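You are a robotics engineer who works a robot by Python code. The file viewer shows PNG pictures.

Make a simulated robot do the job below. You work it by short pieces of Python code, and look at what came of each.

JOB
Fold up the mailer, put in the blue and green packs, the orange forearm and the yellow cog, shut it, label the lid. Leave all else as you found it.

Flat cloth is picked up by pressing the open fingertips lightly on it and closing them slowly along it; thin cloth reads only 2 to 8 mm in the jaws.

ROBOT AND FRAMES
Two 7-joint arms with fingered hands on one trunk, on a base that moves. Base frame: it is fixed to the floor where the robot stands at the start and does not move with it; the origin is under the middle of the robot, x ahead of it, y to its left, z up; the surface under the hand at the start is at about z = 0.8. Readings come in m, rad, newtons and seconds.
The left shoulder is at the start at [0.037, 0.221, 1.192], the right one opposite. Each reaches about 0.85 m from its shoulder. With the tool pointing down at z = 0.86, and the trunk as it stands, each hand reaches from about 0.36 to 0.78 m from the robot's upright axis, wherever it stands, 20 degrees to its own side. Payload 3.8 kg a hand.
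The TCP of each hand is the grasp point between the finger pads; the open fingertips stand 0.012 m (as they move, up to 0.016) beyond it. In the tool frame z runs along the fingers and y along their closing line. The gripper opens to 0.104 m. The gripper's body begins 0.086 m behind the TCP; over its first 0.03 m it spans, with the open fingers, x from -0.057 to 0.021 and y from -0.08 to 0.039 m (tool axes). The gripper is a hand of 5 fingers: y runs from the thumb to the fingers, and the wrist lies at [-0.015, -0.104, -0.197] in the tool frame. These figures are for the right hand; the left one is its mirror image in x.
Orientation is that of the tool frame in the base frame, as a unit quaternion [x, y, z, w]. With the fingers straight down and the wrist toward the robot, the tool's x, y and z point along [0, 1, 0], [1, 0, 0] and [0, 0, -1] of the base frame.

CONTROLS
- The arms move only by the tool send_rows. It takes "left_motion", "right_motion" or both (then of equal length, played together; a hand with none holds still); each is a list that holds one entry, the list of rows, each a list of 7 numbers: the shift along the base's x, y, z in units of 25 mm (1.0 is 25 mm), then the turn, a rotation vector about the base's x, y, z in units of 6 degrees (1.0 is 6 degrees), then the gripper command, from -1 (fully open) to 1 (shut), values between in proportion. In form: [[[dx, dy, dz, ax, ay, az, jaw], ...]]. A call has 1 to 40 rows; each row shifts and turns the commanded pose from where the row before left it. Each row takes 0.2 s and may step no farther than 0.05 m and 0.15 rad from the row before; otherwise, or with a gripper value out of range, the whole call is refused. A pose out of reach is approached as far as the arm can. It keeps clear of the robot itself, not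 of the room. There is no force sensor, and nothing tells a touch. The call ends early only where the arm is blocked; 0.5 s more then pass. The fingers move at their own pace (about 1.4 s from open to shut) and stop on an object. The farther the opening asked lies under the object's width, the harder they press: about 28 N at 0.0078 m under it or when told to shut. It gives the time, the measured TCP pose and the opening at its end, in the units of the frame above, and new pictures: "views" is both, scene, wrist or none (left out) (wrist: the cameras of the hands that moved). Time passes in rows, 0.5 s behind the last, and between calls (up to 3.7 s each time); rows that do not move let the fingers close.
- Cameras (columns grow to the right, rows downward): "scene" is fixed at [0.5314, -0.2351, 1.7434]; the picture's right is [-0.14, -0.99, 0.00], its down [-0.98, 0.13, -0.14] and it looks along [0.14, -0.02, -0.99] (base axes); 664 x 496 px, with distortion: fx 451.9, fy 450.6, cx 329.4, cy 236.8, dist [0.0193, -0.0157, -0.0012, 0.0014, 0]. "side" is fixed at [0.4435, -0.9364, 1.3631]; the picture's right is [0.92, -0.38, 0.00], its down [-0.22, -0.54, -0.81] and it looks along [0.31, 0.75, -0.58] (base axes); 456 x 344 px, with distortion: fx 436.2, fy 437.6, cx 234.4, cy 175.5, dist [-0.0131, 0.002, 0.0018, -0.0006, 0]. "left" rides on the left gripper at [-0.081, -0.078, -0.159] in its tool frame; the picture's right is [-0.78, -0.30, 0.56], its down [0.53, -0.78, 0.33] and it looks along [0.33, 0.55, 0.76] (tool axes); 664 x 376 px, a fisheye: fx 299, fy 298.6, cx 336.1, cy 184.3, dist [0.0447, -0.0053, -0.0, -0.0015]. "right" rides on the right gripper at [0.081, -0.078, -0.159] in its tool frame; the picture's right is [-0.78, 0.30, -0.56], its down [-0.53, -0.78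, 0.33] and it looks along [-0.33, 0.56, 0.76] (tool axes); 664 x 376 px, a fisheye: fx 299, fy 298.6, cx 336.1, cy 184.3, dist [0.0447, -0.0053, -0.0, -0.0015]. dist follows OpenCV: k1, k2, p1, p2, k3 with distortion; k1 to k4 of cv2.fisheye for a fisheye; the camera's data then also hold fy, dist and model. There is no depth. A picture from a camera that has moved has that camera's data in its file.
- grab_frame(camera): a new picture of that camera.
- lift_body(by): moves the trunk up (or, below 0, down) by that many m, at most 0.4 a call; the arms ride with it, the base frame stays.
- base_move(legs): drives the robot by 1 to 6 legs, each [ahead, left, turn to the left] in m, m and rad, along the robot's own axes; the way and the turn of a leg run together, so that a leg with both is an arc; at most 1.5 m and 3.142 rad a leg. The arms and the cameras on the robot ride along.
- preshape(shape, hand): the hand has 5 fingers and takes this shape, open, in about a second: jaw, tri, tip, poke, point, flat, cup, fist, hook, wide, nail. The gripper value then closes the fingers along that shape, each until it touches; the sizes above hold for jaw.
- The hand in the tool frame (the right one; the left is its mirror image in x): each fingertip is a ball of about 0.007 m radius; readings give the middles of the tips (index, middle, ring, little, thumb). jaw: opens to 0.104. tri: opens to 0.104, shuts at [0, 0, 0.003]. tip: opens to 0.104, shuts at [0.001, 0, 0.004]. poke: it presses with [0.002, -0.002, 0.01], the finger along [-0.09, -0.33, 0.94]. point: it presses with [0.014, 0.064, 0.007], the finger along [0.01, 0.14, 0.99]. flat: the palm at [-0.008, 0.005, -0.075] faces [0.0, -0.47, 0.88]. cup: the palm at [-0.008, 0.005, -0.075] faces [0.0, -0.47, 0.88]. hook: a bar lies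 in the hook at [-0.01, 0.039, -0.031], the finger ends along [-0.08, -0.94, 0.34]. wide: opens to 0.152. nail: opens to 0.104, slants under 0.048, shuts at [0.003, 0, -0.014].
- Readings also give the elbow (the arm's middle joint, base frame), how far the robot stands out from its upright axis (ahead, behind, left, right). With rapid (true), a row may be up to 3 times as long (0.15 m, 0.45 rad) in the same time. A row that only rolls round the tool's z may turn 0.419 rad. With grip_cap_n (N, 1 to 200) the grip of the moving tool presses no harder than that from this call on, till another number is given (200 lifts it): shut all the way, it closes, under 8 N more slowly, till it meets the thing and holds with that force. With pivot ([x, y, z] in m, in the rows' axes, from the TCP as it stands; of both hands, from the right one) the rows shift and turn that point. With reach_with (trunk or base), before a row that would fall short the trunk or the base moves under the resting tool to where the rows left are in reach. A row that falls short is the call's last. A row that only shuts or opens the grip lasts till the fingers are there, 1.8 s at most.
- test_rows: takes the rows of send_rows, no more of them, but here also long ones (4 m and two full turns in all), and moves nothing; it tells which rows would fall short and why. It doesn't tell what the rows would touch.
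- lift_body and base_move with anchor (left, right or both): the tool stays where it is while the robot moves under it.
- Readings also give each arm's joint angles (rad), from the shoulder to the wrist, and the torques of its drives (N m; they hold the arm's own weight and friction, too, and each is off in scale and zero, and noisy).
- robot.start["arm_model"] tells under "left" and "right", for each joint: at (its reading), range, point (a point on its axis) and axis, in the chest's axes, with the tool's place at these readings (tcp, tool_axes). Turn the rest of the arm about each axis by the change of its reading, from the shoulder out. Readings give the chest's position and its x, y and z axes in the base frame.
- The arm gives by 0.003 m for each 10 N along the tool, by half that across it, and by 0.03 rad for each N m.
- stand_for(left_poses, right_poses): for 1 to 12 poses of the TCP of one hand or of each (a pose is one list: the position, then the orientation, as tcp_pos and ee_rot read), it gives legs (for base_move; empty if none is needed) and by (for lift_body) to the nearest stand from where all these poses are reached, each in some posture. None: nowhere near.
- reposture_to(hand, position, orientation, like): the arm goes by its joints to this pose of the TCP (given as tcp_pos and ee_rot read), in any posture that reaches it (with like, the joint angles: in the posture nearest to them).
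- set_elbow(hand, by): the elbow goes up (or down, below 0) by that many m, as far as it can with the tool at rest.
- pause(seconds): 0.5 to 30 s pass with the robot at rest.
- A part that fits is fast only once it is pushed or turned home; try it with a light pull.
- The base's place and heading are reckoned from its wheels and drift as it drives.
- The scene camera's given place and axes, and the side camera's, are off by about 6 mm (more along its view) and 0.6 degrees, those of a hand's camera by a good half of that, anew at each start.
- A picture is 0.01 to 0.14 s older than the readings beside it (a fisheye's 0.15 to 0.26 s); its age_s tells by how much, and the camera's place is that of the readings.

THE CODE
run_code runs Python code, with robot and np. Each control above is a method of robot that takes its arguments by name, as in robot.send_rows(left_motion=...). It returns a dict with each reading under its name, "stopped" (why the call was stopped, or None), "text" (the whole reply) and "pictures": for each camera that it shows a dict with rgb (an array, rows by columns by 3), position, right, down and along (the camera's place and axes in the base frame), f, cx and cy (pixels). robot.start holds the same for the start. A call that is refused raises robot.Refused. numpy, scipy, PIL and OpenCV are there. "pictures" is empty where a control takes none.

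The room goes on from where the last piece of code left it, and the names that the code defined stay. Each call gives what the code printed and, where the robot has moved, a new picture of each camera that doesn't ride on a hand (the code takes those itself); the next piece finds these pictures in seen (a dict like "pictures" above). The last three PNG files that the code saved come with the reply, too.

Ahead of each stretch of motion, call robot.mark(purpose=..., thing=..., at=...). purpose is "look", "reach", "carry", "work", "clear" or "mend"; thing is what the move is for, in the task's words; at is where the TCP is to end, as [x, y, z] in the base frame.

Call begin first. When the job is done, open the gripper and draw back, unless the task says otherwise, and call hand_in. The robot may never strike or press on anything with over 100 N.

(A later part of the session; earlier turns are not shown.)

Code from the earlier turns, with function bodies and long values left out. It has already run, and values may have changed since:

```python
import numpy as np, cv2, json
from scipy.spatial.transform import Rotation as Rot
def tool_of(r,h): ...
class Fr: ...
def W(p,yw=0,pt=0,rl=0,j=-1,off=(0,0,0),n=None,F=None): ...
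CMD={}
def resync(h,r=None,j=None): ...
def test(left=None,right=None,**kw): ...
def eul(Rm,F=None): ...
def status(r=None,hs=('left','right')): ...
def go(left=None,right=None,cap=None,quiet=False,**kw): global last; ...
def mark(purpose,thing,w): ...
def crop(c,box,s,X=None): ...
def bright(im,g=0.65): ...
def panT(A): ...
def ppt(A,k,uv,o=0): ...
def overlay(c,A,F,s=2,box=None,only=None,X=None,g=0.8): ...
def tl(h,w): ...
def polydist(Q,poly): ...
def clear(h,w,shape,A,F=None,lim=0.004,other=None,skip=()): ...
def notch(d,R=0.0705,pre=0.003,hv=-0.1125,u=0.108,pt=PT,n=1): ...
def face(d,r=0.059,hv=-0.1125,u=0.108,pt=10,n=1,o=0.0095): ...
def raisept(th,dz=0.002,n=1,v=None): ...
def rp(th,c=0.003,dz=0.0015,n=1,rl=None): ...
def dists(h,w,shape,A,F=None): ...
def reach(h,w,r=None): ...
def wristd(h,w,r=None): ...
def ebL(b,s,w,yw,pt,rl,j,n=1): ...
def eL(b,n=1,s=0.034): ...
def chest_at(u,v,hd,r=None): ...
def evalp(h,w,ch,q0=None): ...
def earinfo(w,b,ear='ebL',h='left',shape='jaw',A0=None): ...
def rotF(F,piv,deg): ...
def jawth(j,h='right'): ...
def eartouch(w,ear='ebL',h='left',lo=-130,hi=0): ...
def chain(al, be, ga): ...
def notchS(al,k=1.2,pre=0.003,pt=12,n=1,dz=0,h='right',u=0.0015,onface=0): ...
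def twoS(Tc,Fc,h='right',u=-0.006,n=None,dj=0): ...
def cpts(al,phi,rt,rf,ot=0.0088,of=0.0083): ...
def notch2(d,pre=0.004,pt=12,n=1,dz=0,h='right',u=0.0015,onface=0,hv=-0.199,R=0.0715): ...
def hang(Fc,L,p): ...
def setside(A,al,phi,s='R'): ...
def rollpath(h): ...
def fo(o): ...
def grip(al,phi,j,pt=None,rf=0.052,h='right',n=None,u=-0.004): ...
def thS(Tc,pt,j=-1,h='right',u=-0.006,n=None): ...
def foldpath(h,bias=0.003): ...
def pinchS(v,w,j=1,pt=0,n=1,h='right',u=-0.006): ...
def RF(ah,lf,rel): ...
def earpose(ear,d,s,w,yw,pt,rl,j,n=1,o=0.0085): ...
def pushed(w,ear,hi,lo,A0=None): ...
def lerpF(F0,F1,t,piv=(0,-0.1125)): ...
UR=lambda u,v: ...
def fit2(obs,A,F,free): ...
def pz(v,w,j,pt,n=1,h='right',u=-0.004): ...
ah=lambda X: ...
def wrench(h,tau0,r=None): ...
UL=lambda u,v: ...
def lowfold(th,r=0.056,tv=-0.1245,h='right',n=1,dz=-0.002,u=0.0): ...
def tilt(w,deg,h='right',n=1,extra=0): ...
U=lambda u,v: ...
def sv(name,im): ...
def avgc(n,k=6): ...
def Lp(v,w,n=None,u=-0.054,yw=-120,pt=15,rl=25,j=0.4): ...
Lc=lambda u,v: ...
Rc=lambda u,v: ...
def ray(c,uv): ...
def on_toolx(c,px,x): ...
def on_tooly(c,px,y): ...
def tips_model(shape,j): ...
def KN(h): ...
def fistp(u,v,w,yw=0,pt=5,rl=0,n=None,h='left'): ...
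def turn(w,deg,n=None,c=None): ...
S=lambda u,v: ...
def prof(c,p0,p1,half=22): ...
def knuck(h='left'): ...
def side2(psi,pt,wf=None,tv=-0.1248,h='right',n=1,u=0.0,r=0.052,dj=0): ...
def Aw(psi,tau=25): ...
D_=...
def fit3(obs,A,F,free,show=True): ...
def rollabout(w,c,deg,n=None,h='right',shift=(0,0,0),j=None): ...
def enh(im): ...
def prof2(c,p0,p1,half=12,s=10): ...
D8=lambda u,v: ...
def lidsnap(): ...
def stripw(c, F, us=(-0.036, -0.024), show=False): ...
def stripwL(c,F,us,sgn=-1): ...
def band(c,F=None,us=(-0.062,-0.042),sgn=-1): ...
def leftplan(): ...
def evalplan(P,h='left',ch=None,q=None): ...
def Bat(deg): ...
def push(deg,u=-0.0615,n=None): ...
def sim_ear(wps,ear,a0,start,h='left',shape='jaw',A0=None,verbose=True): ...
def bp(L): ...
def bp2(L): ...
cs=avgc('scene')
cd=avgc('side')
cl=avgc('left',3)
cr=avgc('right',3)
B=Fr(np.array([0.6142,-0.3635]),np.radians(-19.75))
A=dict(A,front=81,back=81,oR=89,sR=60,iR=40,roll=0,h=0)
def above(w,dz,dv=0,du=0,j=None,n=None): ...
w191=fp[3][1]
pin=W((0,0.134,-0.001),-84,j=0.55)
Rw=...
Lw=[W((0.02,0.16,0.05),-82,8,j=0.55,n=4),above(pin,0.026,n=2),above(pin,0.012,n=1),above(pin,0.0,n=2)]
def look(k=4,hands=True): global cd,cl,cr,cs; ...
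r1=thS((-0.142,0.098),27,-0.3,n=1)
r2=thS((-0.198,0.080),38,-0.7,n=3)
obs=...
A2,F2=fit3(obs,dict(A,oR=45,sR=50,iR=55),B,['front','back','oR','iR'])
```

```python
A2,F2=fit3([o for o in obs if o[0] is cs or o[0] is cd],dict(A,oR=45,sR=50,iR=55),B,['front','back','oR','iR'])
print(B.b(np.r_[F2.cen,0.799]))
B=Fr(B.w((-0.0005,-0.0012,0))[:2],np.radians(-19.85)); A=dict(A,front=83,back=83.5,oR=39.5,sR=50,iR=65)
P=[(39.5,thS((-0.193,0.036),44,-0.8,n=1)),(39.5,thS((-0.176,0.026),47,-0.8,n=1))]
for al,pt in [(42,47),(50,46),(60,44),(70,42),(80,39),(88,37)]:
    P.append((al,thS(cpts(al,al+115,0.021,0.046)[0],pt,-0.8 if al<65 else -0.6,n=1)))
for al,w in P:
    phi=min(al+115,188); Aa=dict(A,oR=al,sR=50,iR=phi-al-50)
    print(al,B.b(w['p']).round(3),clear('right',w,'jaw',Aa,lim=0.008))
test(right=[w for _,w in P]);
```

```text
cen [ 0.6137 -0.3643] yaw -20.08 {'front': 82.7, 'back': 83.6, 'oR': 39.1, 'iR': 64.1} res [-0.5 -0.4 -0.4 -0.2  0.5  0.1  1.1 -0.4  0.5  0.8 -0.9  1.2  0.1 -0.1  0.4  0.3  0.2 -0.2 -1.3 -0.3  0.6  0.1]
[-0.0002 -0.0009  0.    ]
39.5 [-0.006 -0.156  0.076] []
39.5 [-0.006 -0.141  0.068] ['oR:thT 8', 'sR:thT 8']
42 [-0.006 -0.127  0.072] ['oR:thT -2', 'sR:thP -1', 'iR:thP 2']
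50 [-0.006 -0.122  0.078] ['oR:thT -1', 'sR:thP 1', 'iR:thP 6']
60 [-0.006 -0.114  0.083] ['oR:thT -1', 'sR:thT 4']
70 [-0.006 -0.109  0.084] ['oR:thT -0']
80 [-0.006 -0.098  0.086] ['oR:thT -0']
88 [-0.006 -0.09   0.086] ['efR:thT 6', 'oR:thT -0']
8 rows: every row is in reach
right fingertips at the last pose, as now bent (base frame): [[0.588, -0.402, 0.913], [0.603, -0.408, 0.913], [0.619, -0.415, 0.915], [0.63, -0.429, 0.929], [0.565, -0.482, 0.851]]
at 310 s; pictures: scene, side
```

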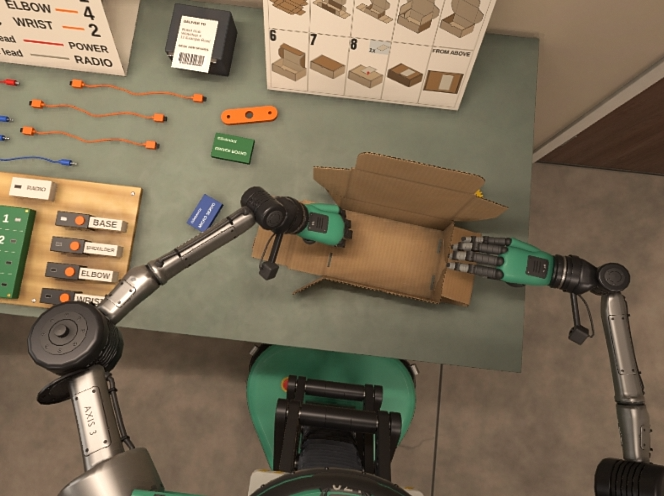

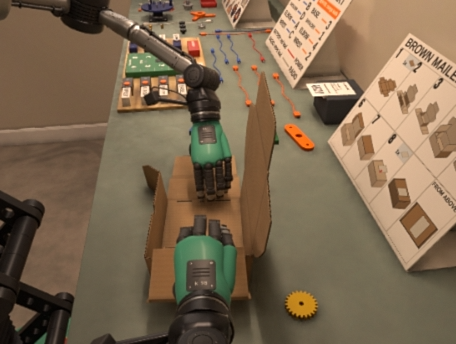

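```python
P2=[dict(w) for _,w in P]
P2[2]=thS(cpts(42,157,0.016,0.046)[0],49,-0.8,n=1); P2[3]=thS(cpts(50,165,0.018,0.046)[0],47,-0.8,n=1)
P2.append(thS(cpts(89,190,0.022,0.046)[0],32,-0.3,n=2))
pin2=dict(CMD['left']); pin2['p']=pin2['p']+np.array([0,0,0.004]); pin2['n']=3
mark('work','mailer: raise the right outer wall',P2[-1])
go([pin2],P2)
look()
```

```text
t 312.4 10 rows
left jaw tcp [0.0013 0.131  0.015 ] ypr [-83.8  -0.3  -0. ] err mm [ 1.  -4.2 12. ] deg [0.3 0.1 0.1] w 0.0258
   idx [-0.0026  0.1126  0.0109] mid [0.014  0.1148 0.0114] thumb [0.0004 0.1541 0.0121] | tool idx [-0.0058, 0.0179, 0.004] th [0.0016, -0.0231, 0.003]
   q [1.286, 0.702, -1.569, 1.491, 1.841, -0.883, -0.993] tau [4.27, 3.1, -1.34, -2.74, -1.46, -0.08, -0.38] elbow [-0.25  0.42  0.31]
right jaw tcp [-0.0042 -0.0899  0.0789] ypr [90.1 32.3  0.1] err mm [1.8 2.7 0.8] deg [0.3 0.1 0.1] w 0.0808
   idx [-0.0107 -0.0504  0.0984] mid [ 0.0072 -0.0478  0.1009] thumb [-0.004  -0.1222  0.0526] | tool idx [0.0064, 0.0438, 0.0046] th [-0.0002, -0.0413, 0.005]
   q [0.497, 0.876, -0.571, 1.58, 2.133, -1.129, -1.443] tau [9.54, 7.36, 5.63, 3.11, 1.23, 0.16, -0.05] elbow [-0.29 -0.41  0.22]
at 314 s; pictures: scene, side, a.png, b.png, c.png
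```

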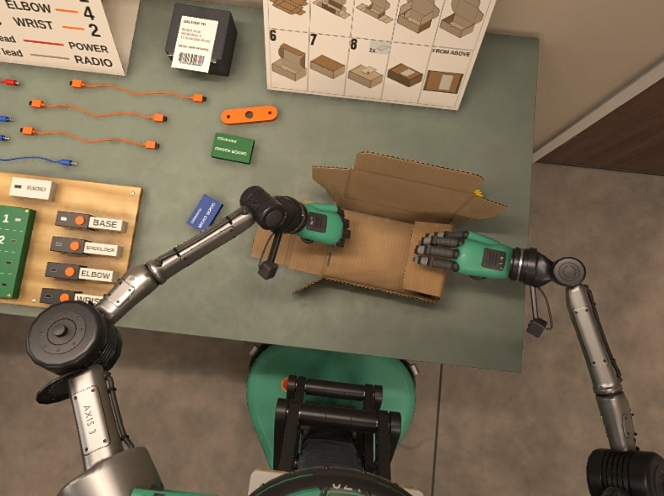

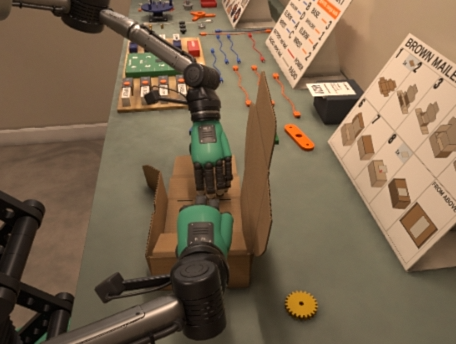

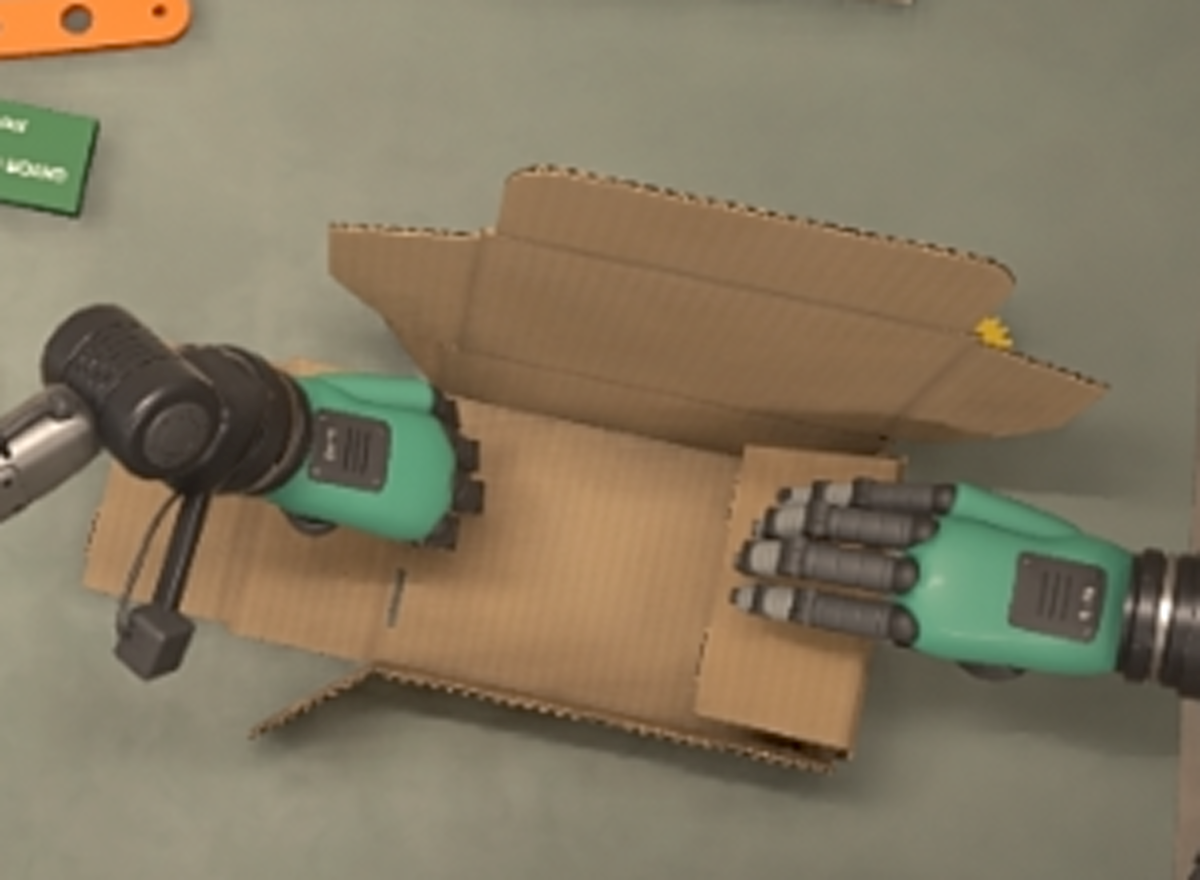

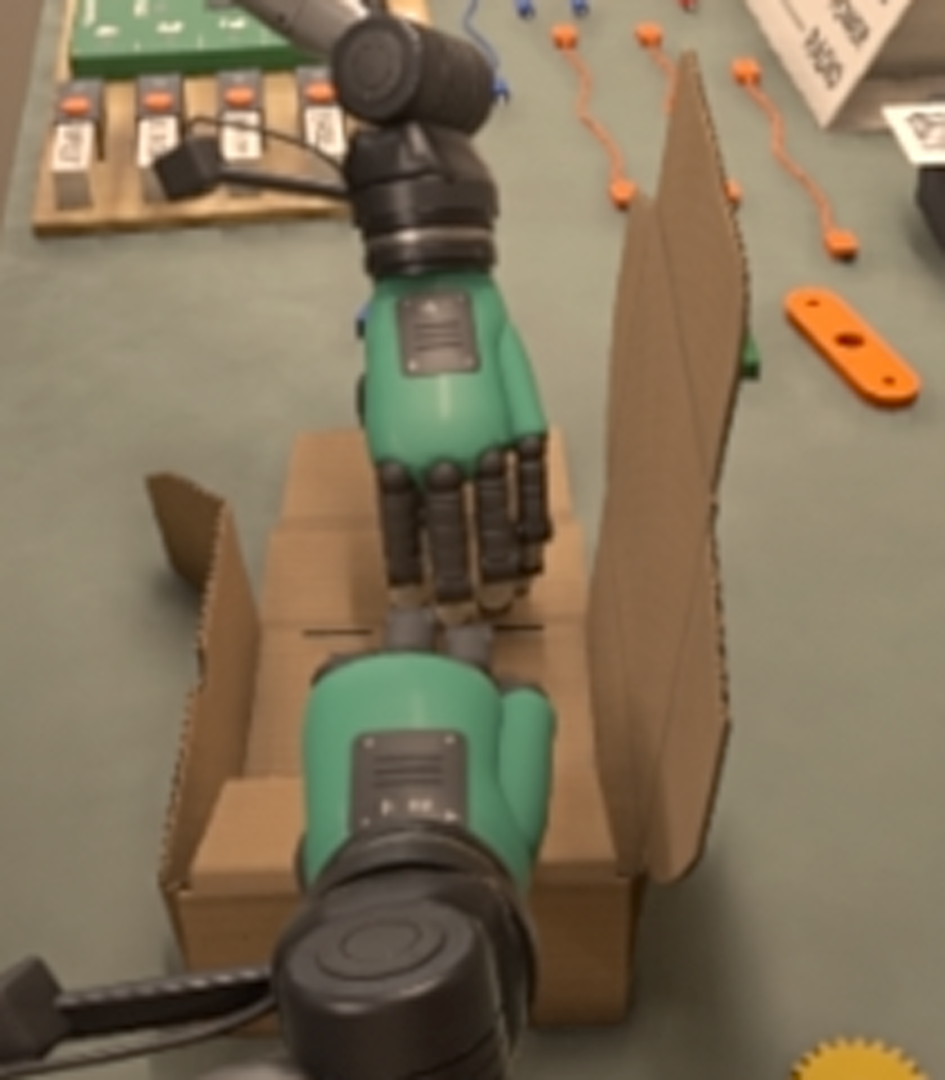

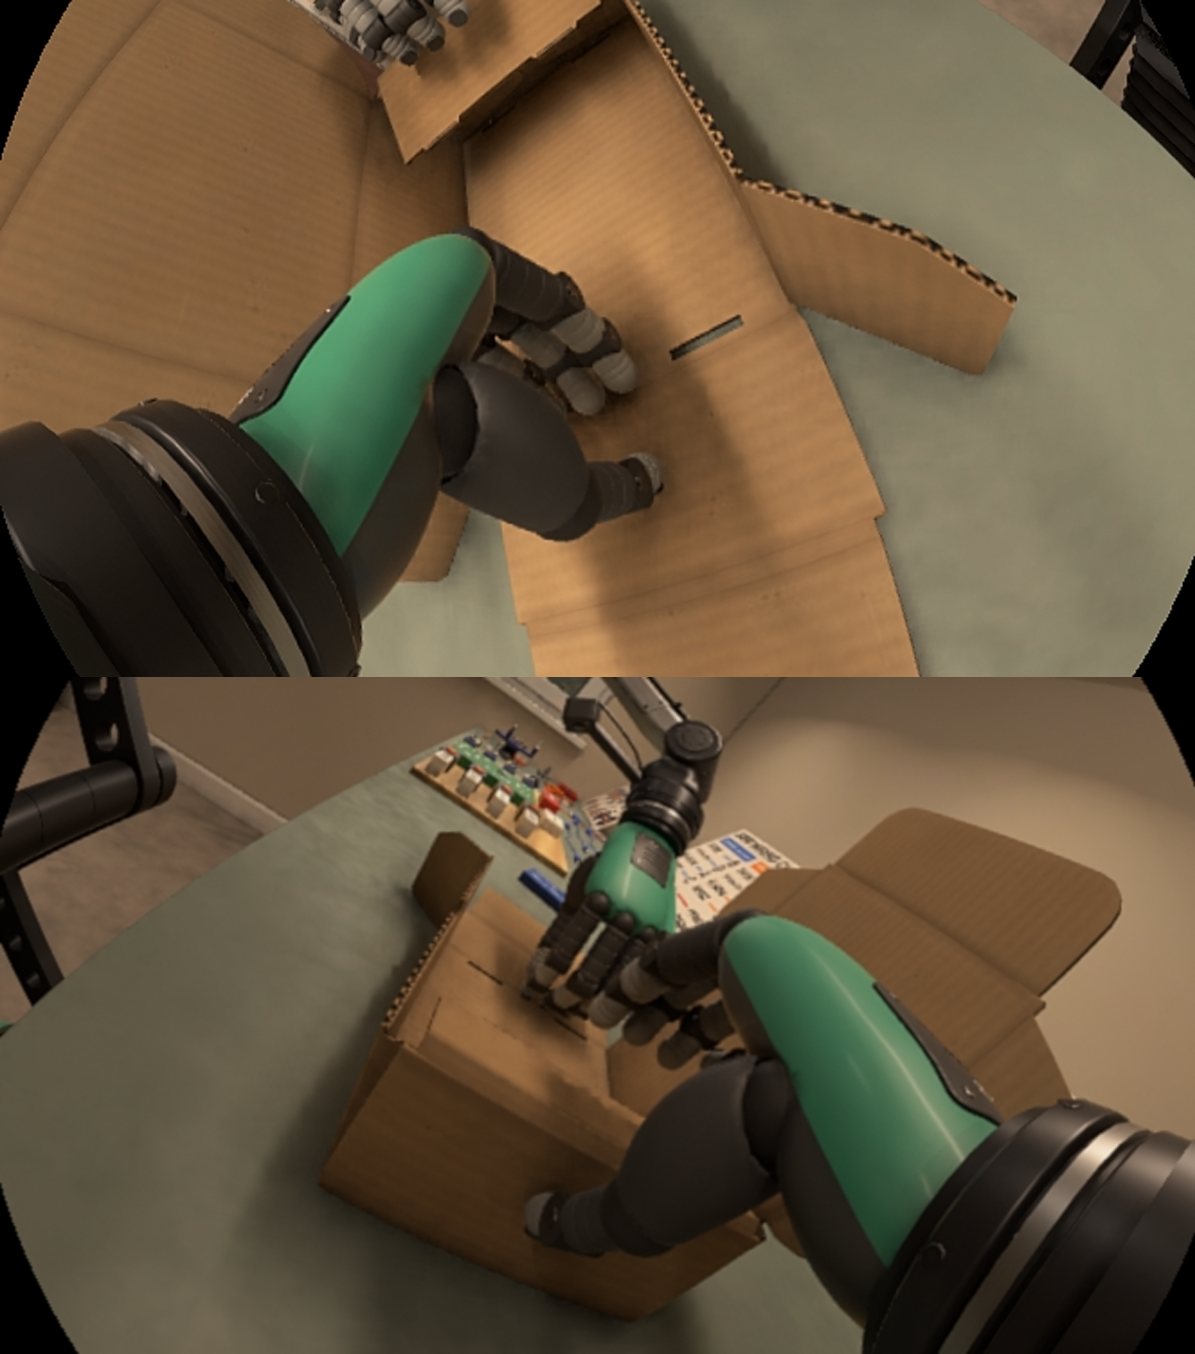

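```python
g=robot.grab_frame(camera='left'); print([k for k in g.keys()][:40])
if 'right_tcp_pos' in g: status(g)
sv('a.png',bright(crop(cl,(200,0,400,110),6),0.6))
```

```text
['stopped', 'text', 'taken', 'pictures']
at 314 s; pictures: a.png
```

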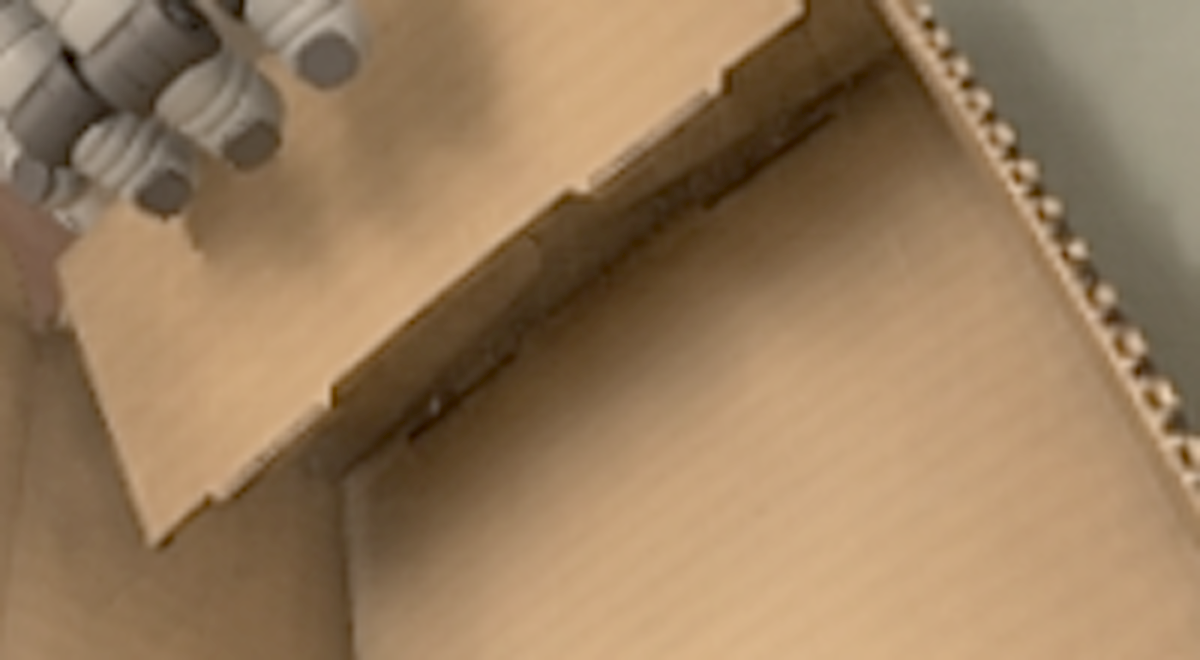

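```python
def tcp_from_cam(h):
    pc=robot.grab_frame(camera=h)['pictures'][h]
    Rc_=np.array([pc['right'],pc['down'],pc['along']]).T
    s=1 if h=='right' else -1
    return np.array(pc['position']),Rc_
if 'CAMT' not in globals():
    CAMT={}
    for h in ('left','right'):
        pc=robot.start['pictures'][h] if h in robot.start['pictures'] else None
        print(h,pc is not None)
        if pc is not None:
            p,Rq=tool_of(robot.start,h); Rm=Rq.as_matrix(); CAMT[h]=(Rm.T@(np.array(pc['position'])-p),Rm.T@np.array([pc['right'],pc['down'],pc['along']]).T)
print(CAMT)
def now(h):
    pos,Rc_=tcp_from_cam(h); o,Rt=CAMT[h]; Rm=Rot.from_matrix(Rc_@Rt.T).as_matrix(); return pos-Rm@o,Rm
for h in CAMT:
    p,Rm=now(h); print(h,B.b(p),eul(Rm),B.R.T@(p-CMD[h]['p'])*1000)
```

```text
left True
right True
{'left': (array([-0.0796, -0.0797, -0.1598]), array([[-0.7758,  0.5347,  0.3351],
       [-0.2965, -0.7776,  0.5545],
       [ 0.5571,  0.3308,  0.7617]])), 'right': (array([ 0.0819, -0.0791, -0.1576]), array([[-0.7766, -0.5342, -0.334 ],
       [ 0.2951, -0.7769,  0.5562],
       [-0.5565,  0.3333,  0.761 ]]))}
left [-0.0005  0.1312  0.0145] [-83.8  -0.5  -0.1] [-0.7439 -4.0158 11.5355]
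right [-0.0054 -0.0909  0.0776] [90.1 32.3  0. ] [ 0.589   1.7677 -0.5051]
at 314 s; pictures: none, as the robot has not moved
```

```python
CMD['right']['p']=CMD['right']['p']+B.R@np.array([0.0015,0.0023,0.0004])
obs=[(cs,'base',(-0.0395,0.109),S(396,598)),(cs,'front',(-0.149,0.1125),S(369,671)),(cs,'front',(-0.149,-0.1125),S(832,768)),(cs,'oR',(-0.0755,-0.191),S(849,756)),(cs,'oR',(0.0755,-0.191),S(905,458)),(cs,'iR',(-0.068,-0.2705),S(696,712)),(cs,'iR',(0.068,-0.2705),S(744,446)),
(cd,'oR',(0.0755,-0.1165),D_(626,1022)),(cd,'oR',(0.0755,-0.191),D_(636,877)),(cd,'iR',(-0.068,-0.2705),D_(228,780)),(cs,'tuck',(0.293,0.1),S(497,234)),(cs,'dR',(0.2645,-0.17),S(1110,388)),(cs,'iL',(-0.068,0.2705),S(84,586))]
A2,F2=fit3(obs,dict(A,oR=90,sR=50,iR=65),B,['front','back','oR','iR'])
print(B.b(np.r_[F2.cen,0.799]))
sv('a.png',overlay(cs,A2,F2,4,(230,110,530,330))); sv('b.png',overlay(cr,A2,F2,1.8))
```

```text
cen [ 0.6151 -0.3622] yaw -19.93 {'front': 83.0, 'back': 83.6, 'oR': 88.4, 'iR': 60.7} res [ 0.4  0.   0.8 -0.3  0.5  0.6  0.   0.5 -0.2 -1.1 -0.5 -0.3  0.4 -0.6 -0.1 -0.1 -1.2  0.6  0.2  0.2 -1.3 -0.5 -0.4  0.1  0.3 -0.1]
[0.0009 0.0027 0.    ]
at 314 s; pictures: a.png, b.png
```

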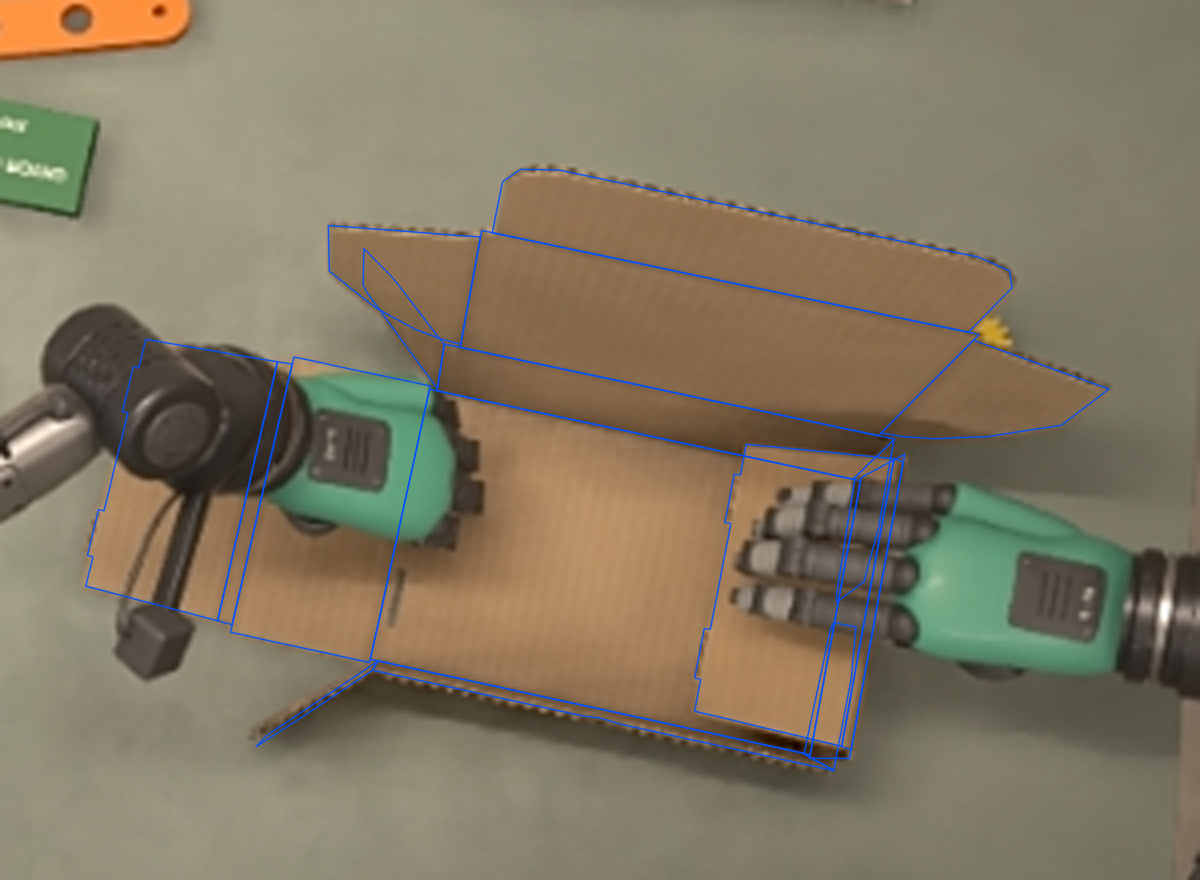

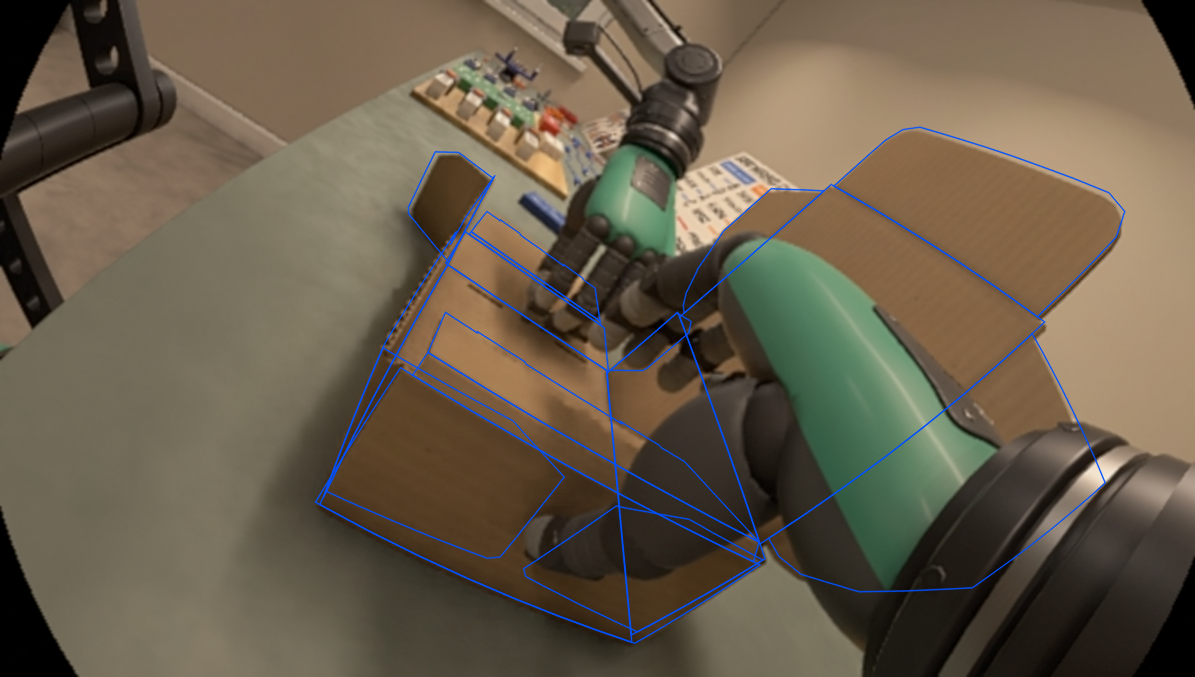

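```python
B=F2; A=A2
fp=foldpath('right',bias=0.002)
ws=[dict(fp[3][1],n=2,j=-0.02),dict(fp[4][1],j=fp[4][1]['j'])]+[w for _,w in fp[5:]]
ws.append(pz(-0.1128,0.039,0.84,-1,n=1))
mark('work','mailer: fold the right inner wall down against the ears',ws[-1])
go(right=ws,cap=9)
look()
```

```text
t 316.9 13 rows
right jaw tcp [-0.0043 -0.1137  0.0406] ypr [90.  -0.9  0.5] err mm [-0.3 -1.  -2.4] deg [0.1 0.5 0. ] w 0.0183
   idx [-0.0099 -0.0998  0.0375] mid [ 0.0058 -0.0991  0.0376] thumb [-0.0055 -0.1247  0.0397] | tool idx [0.0056, 0.0139, 0.0029] th [0.0012, -0.011, 0.0011]
   q [0.773, 0.899, -0.867, 1.698, 1.569, -1.192, -0.962] tau [12.4, 6.1, 7.35, 2.69, 0.81, 0.75, -0.07] elbow [-0.25 -0.41  0.25]
at 317 s; pictures: scene, side, a.png, b.png, c.png
```

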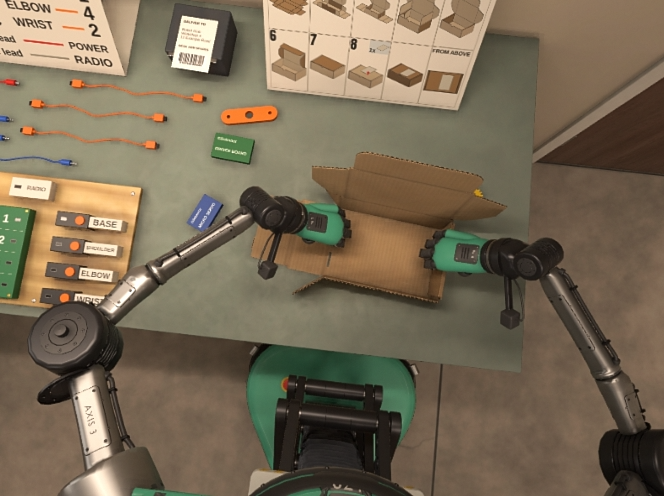

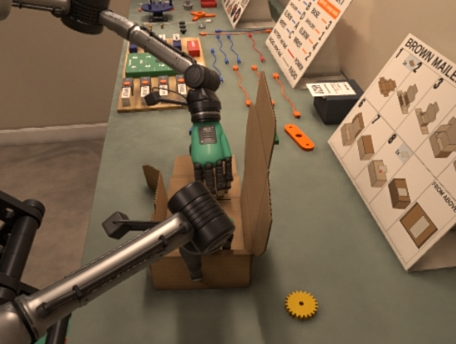

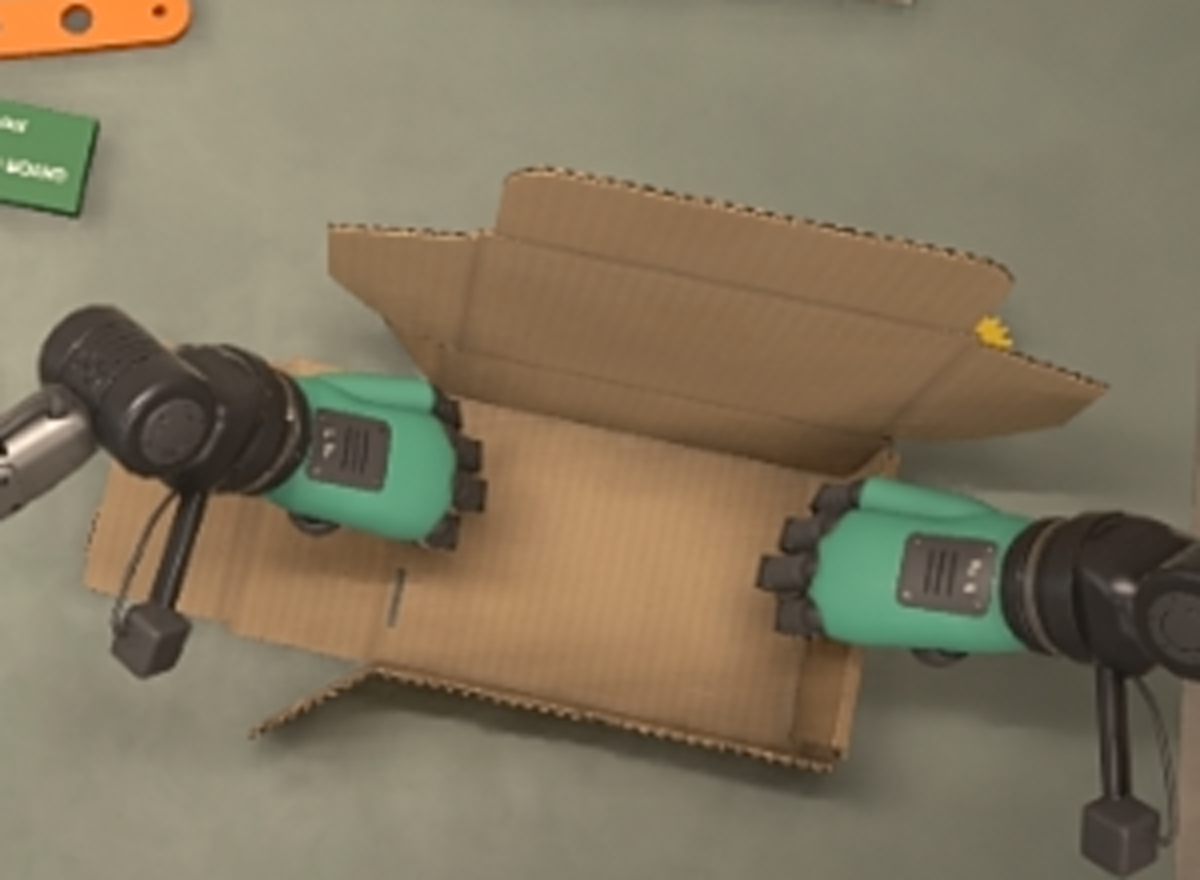

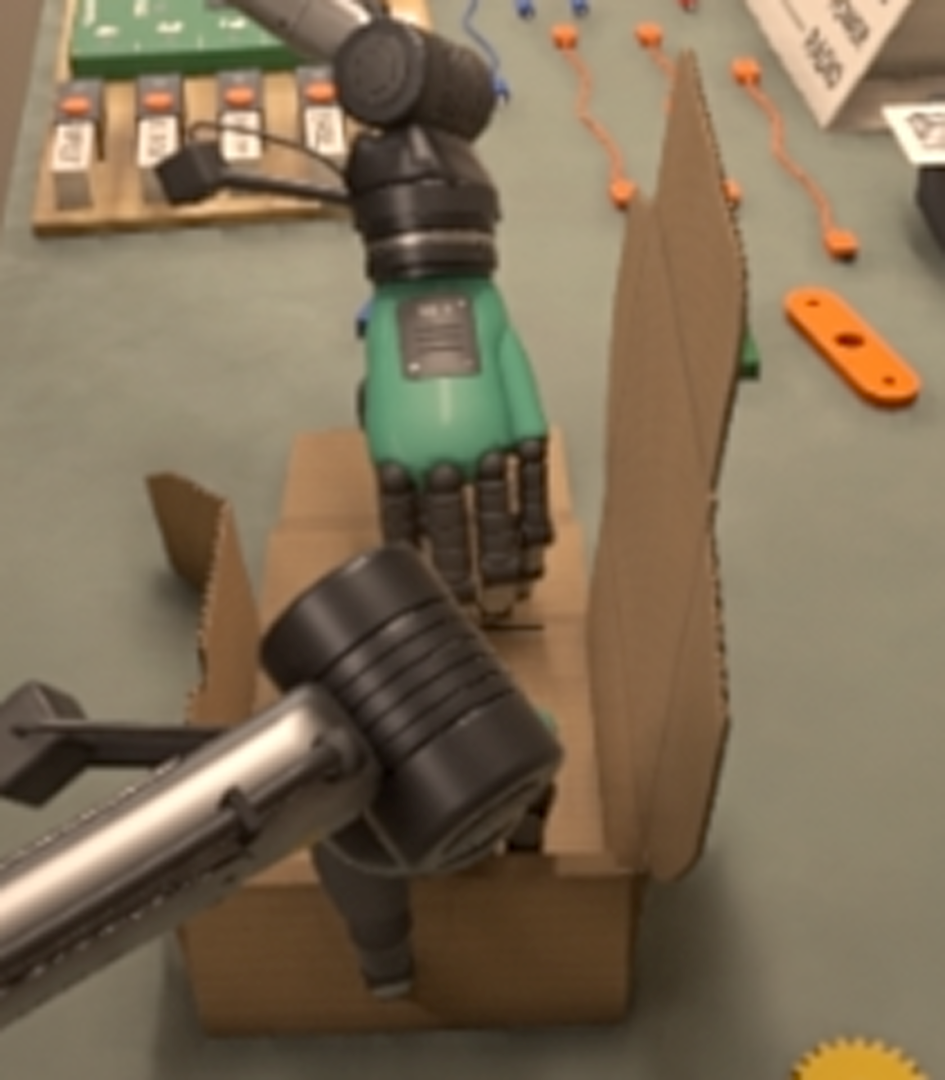

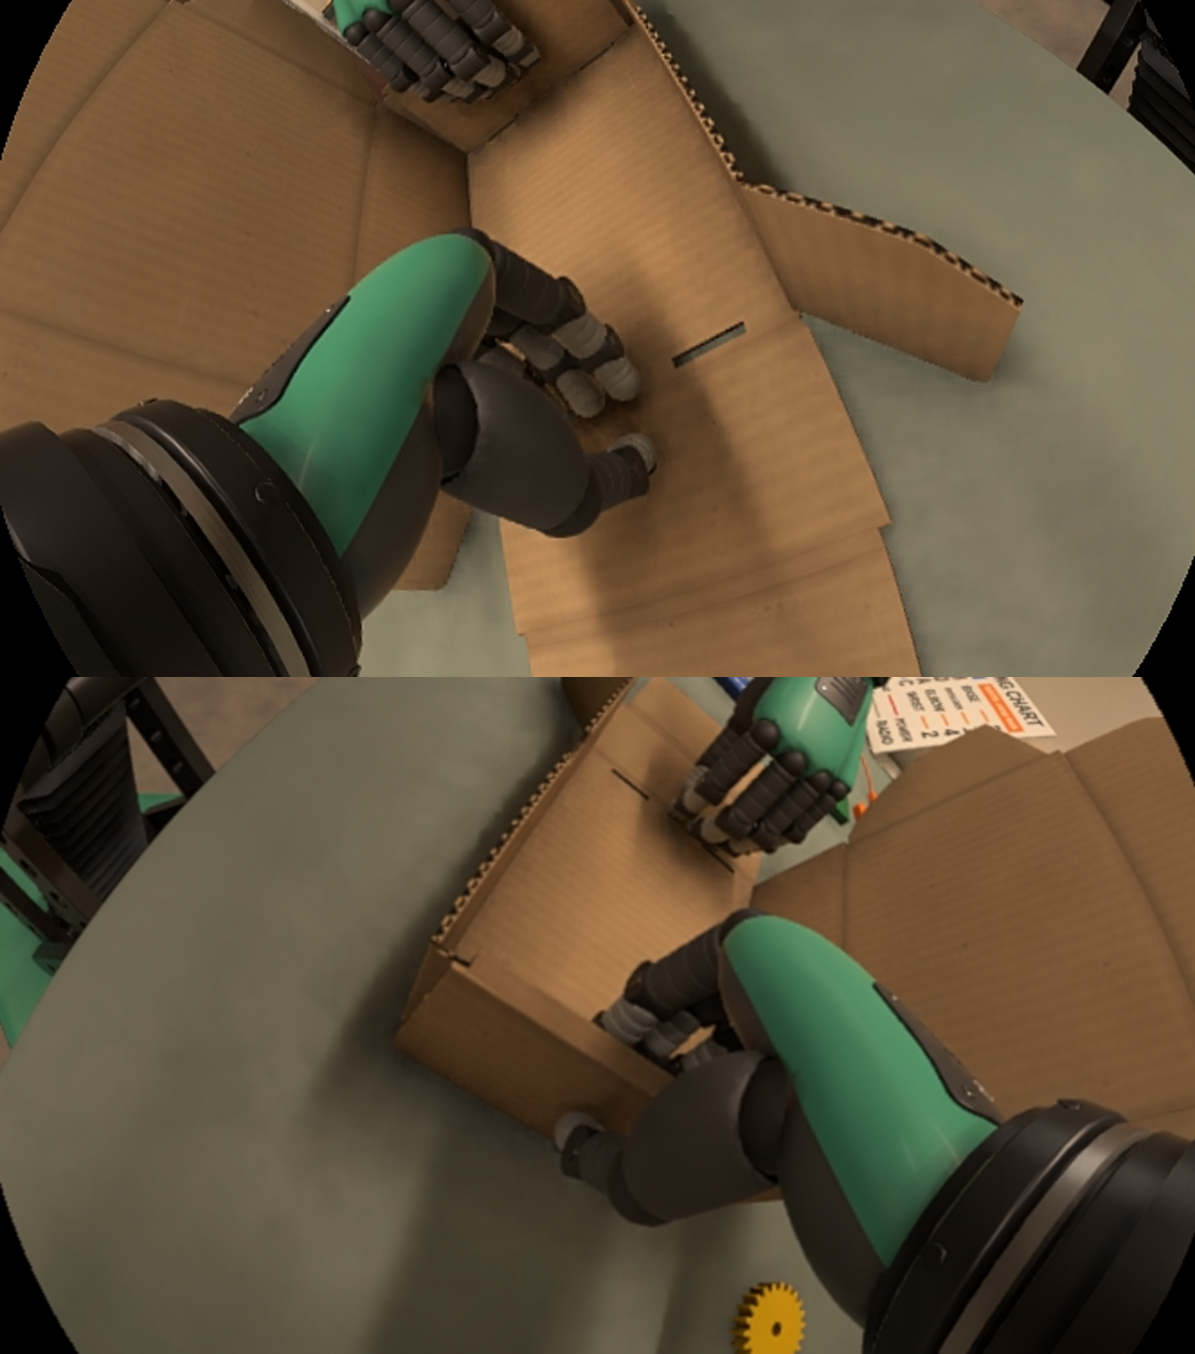

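```python
cl=avgc('left',8); cr=avgc('right',8)
print(band(cr))
sv('a.png',bright(crop(cl,(250,0,370,95),10),0.6)); sv('b.png',bright(crop(cr,(215,125,385,240),7),0.7))
```

```text
{'v0': np.float64(-0.1172), 'v1': np.float64(-0.1043), 'width': np.float64(11.01), 'el': np.float64(58.6), 'tau': np.float64(-31.4)}
at 317 s; pictures: a.png, b.png
```

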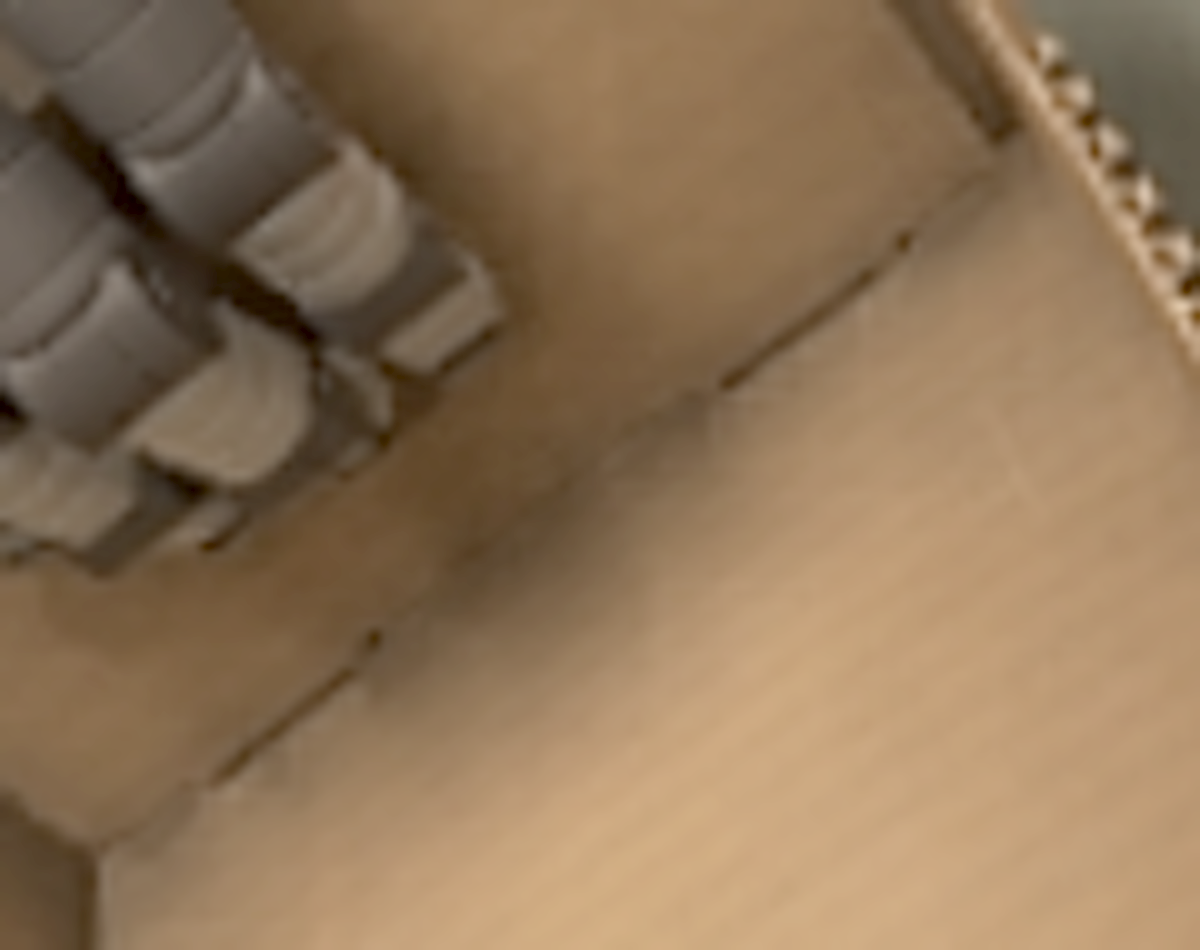

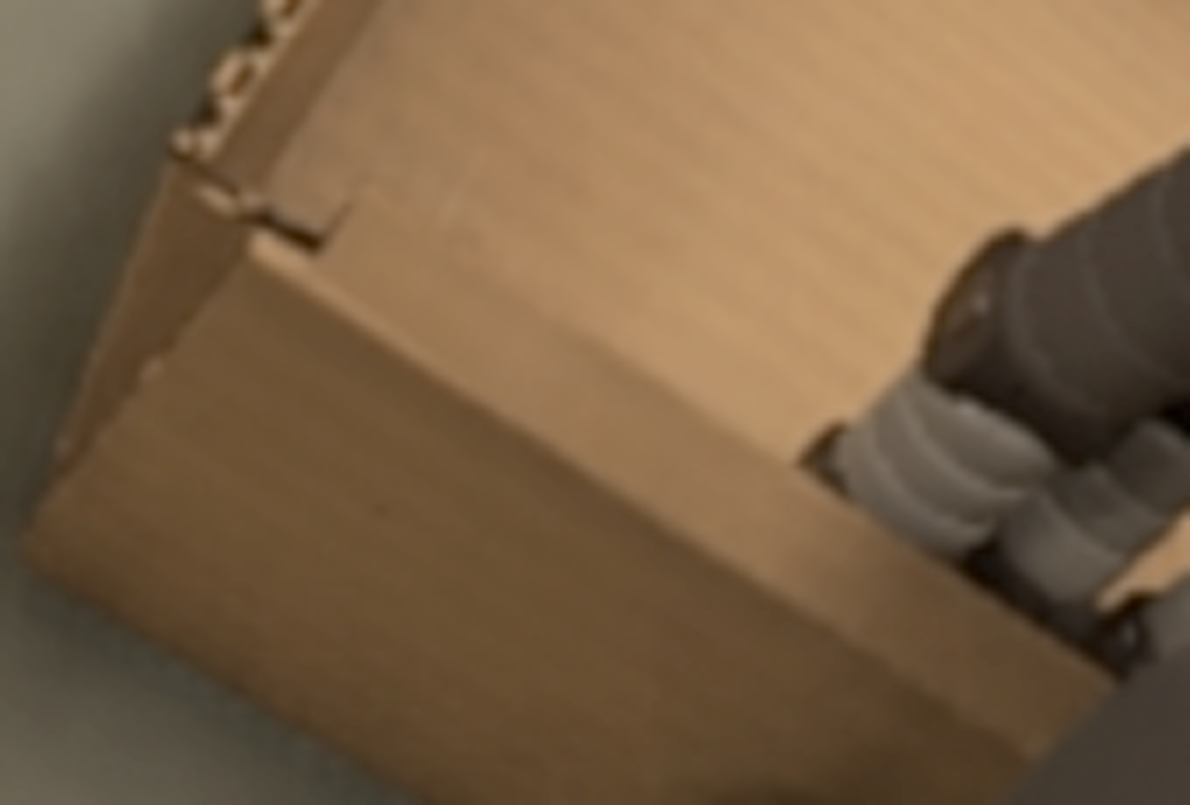

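```python
w0=pz(-0.1122,0.040,1,-2)
mark('work','mailer: square the front and back walls',tilt(w0,7.5))
go(right=[dict(w0,n=1),tilt(w0,2.5),tilt(w0,5),tilt(w0,7.5),tilt(w0,7.5)],cap=3)
look()
```

```text
t 318.5 5 rows
right jaw tcp [-0.0037 -0.1062  0.0719] ypr [89.9 -9.4 -0. ] err mm [ 0.3 -1.9 -1.6] deg [ 0.1 -0.  -0.1] w 0.0129
   idx [-0.0091 -0.0944  0.0662] mid [ 0.0069 -0.0946  0.0666] thumb [-0.0035 -0.1202  0.0709] | tool idx [0.0054, 0.0126, 0.0037] th [-0.0002, -0.0136, 0.0033]
   q [0.892, 0.859, -0.916, 1.759, 1.442, -1.326, -0.784] tau [12.53, 3.5, 6.68, 2.66, 0.83, 0.41, 0.0] elbow [-0.23 -0.39  0.26]
at 319 s; pictures: scene, side, a.png, b.png, c.png
```

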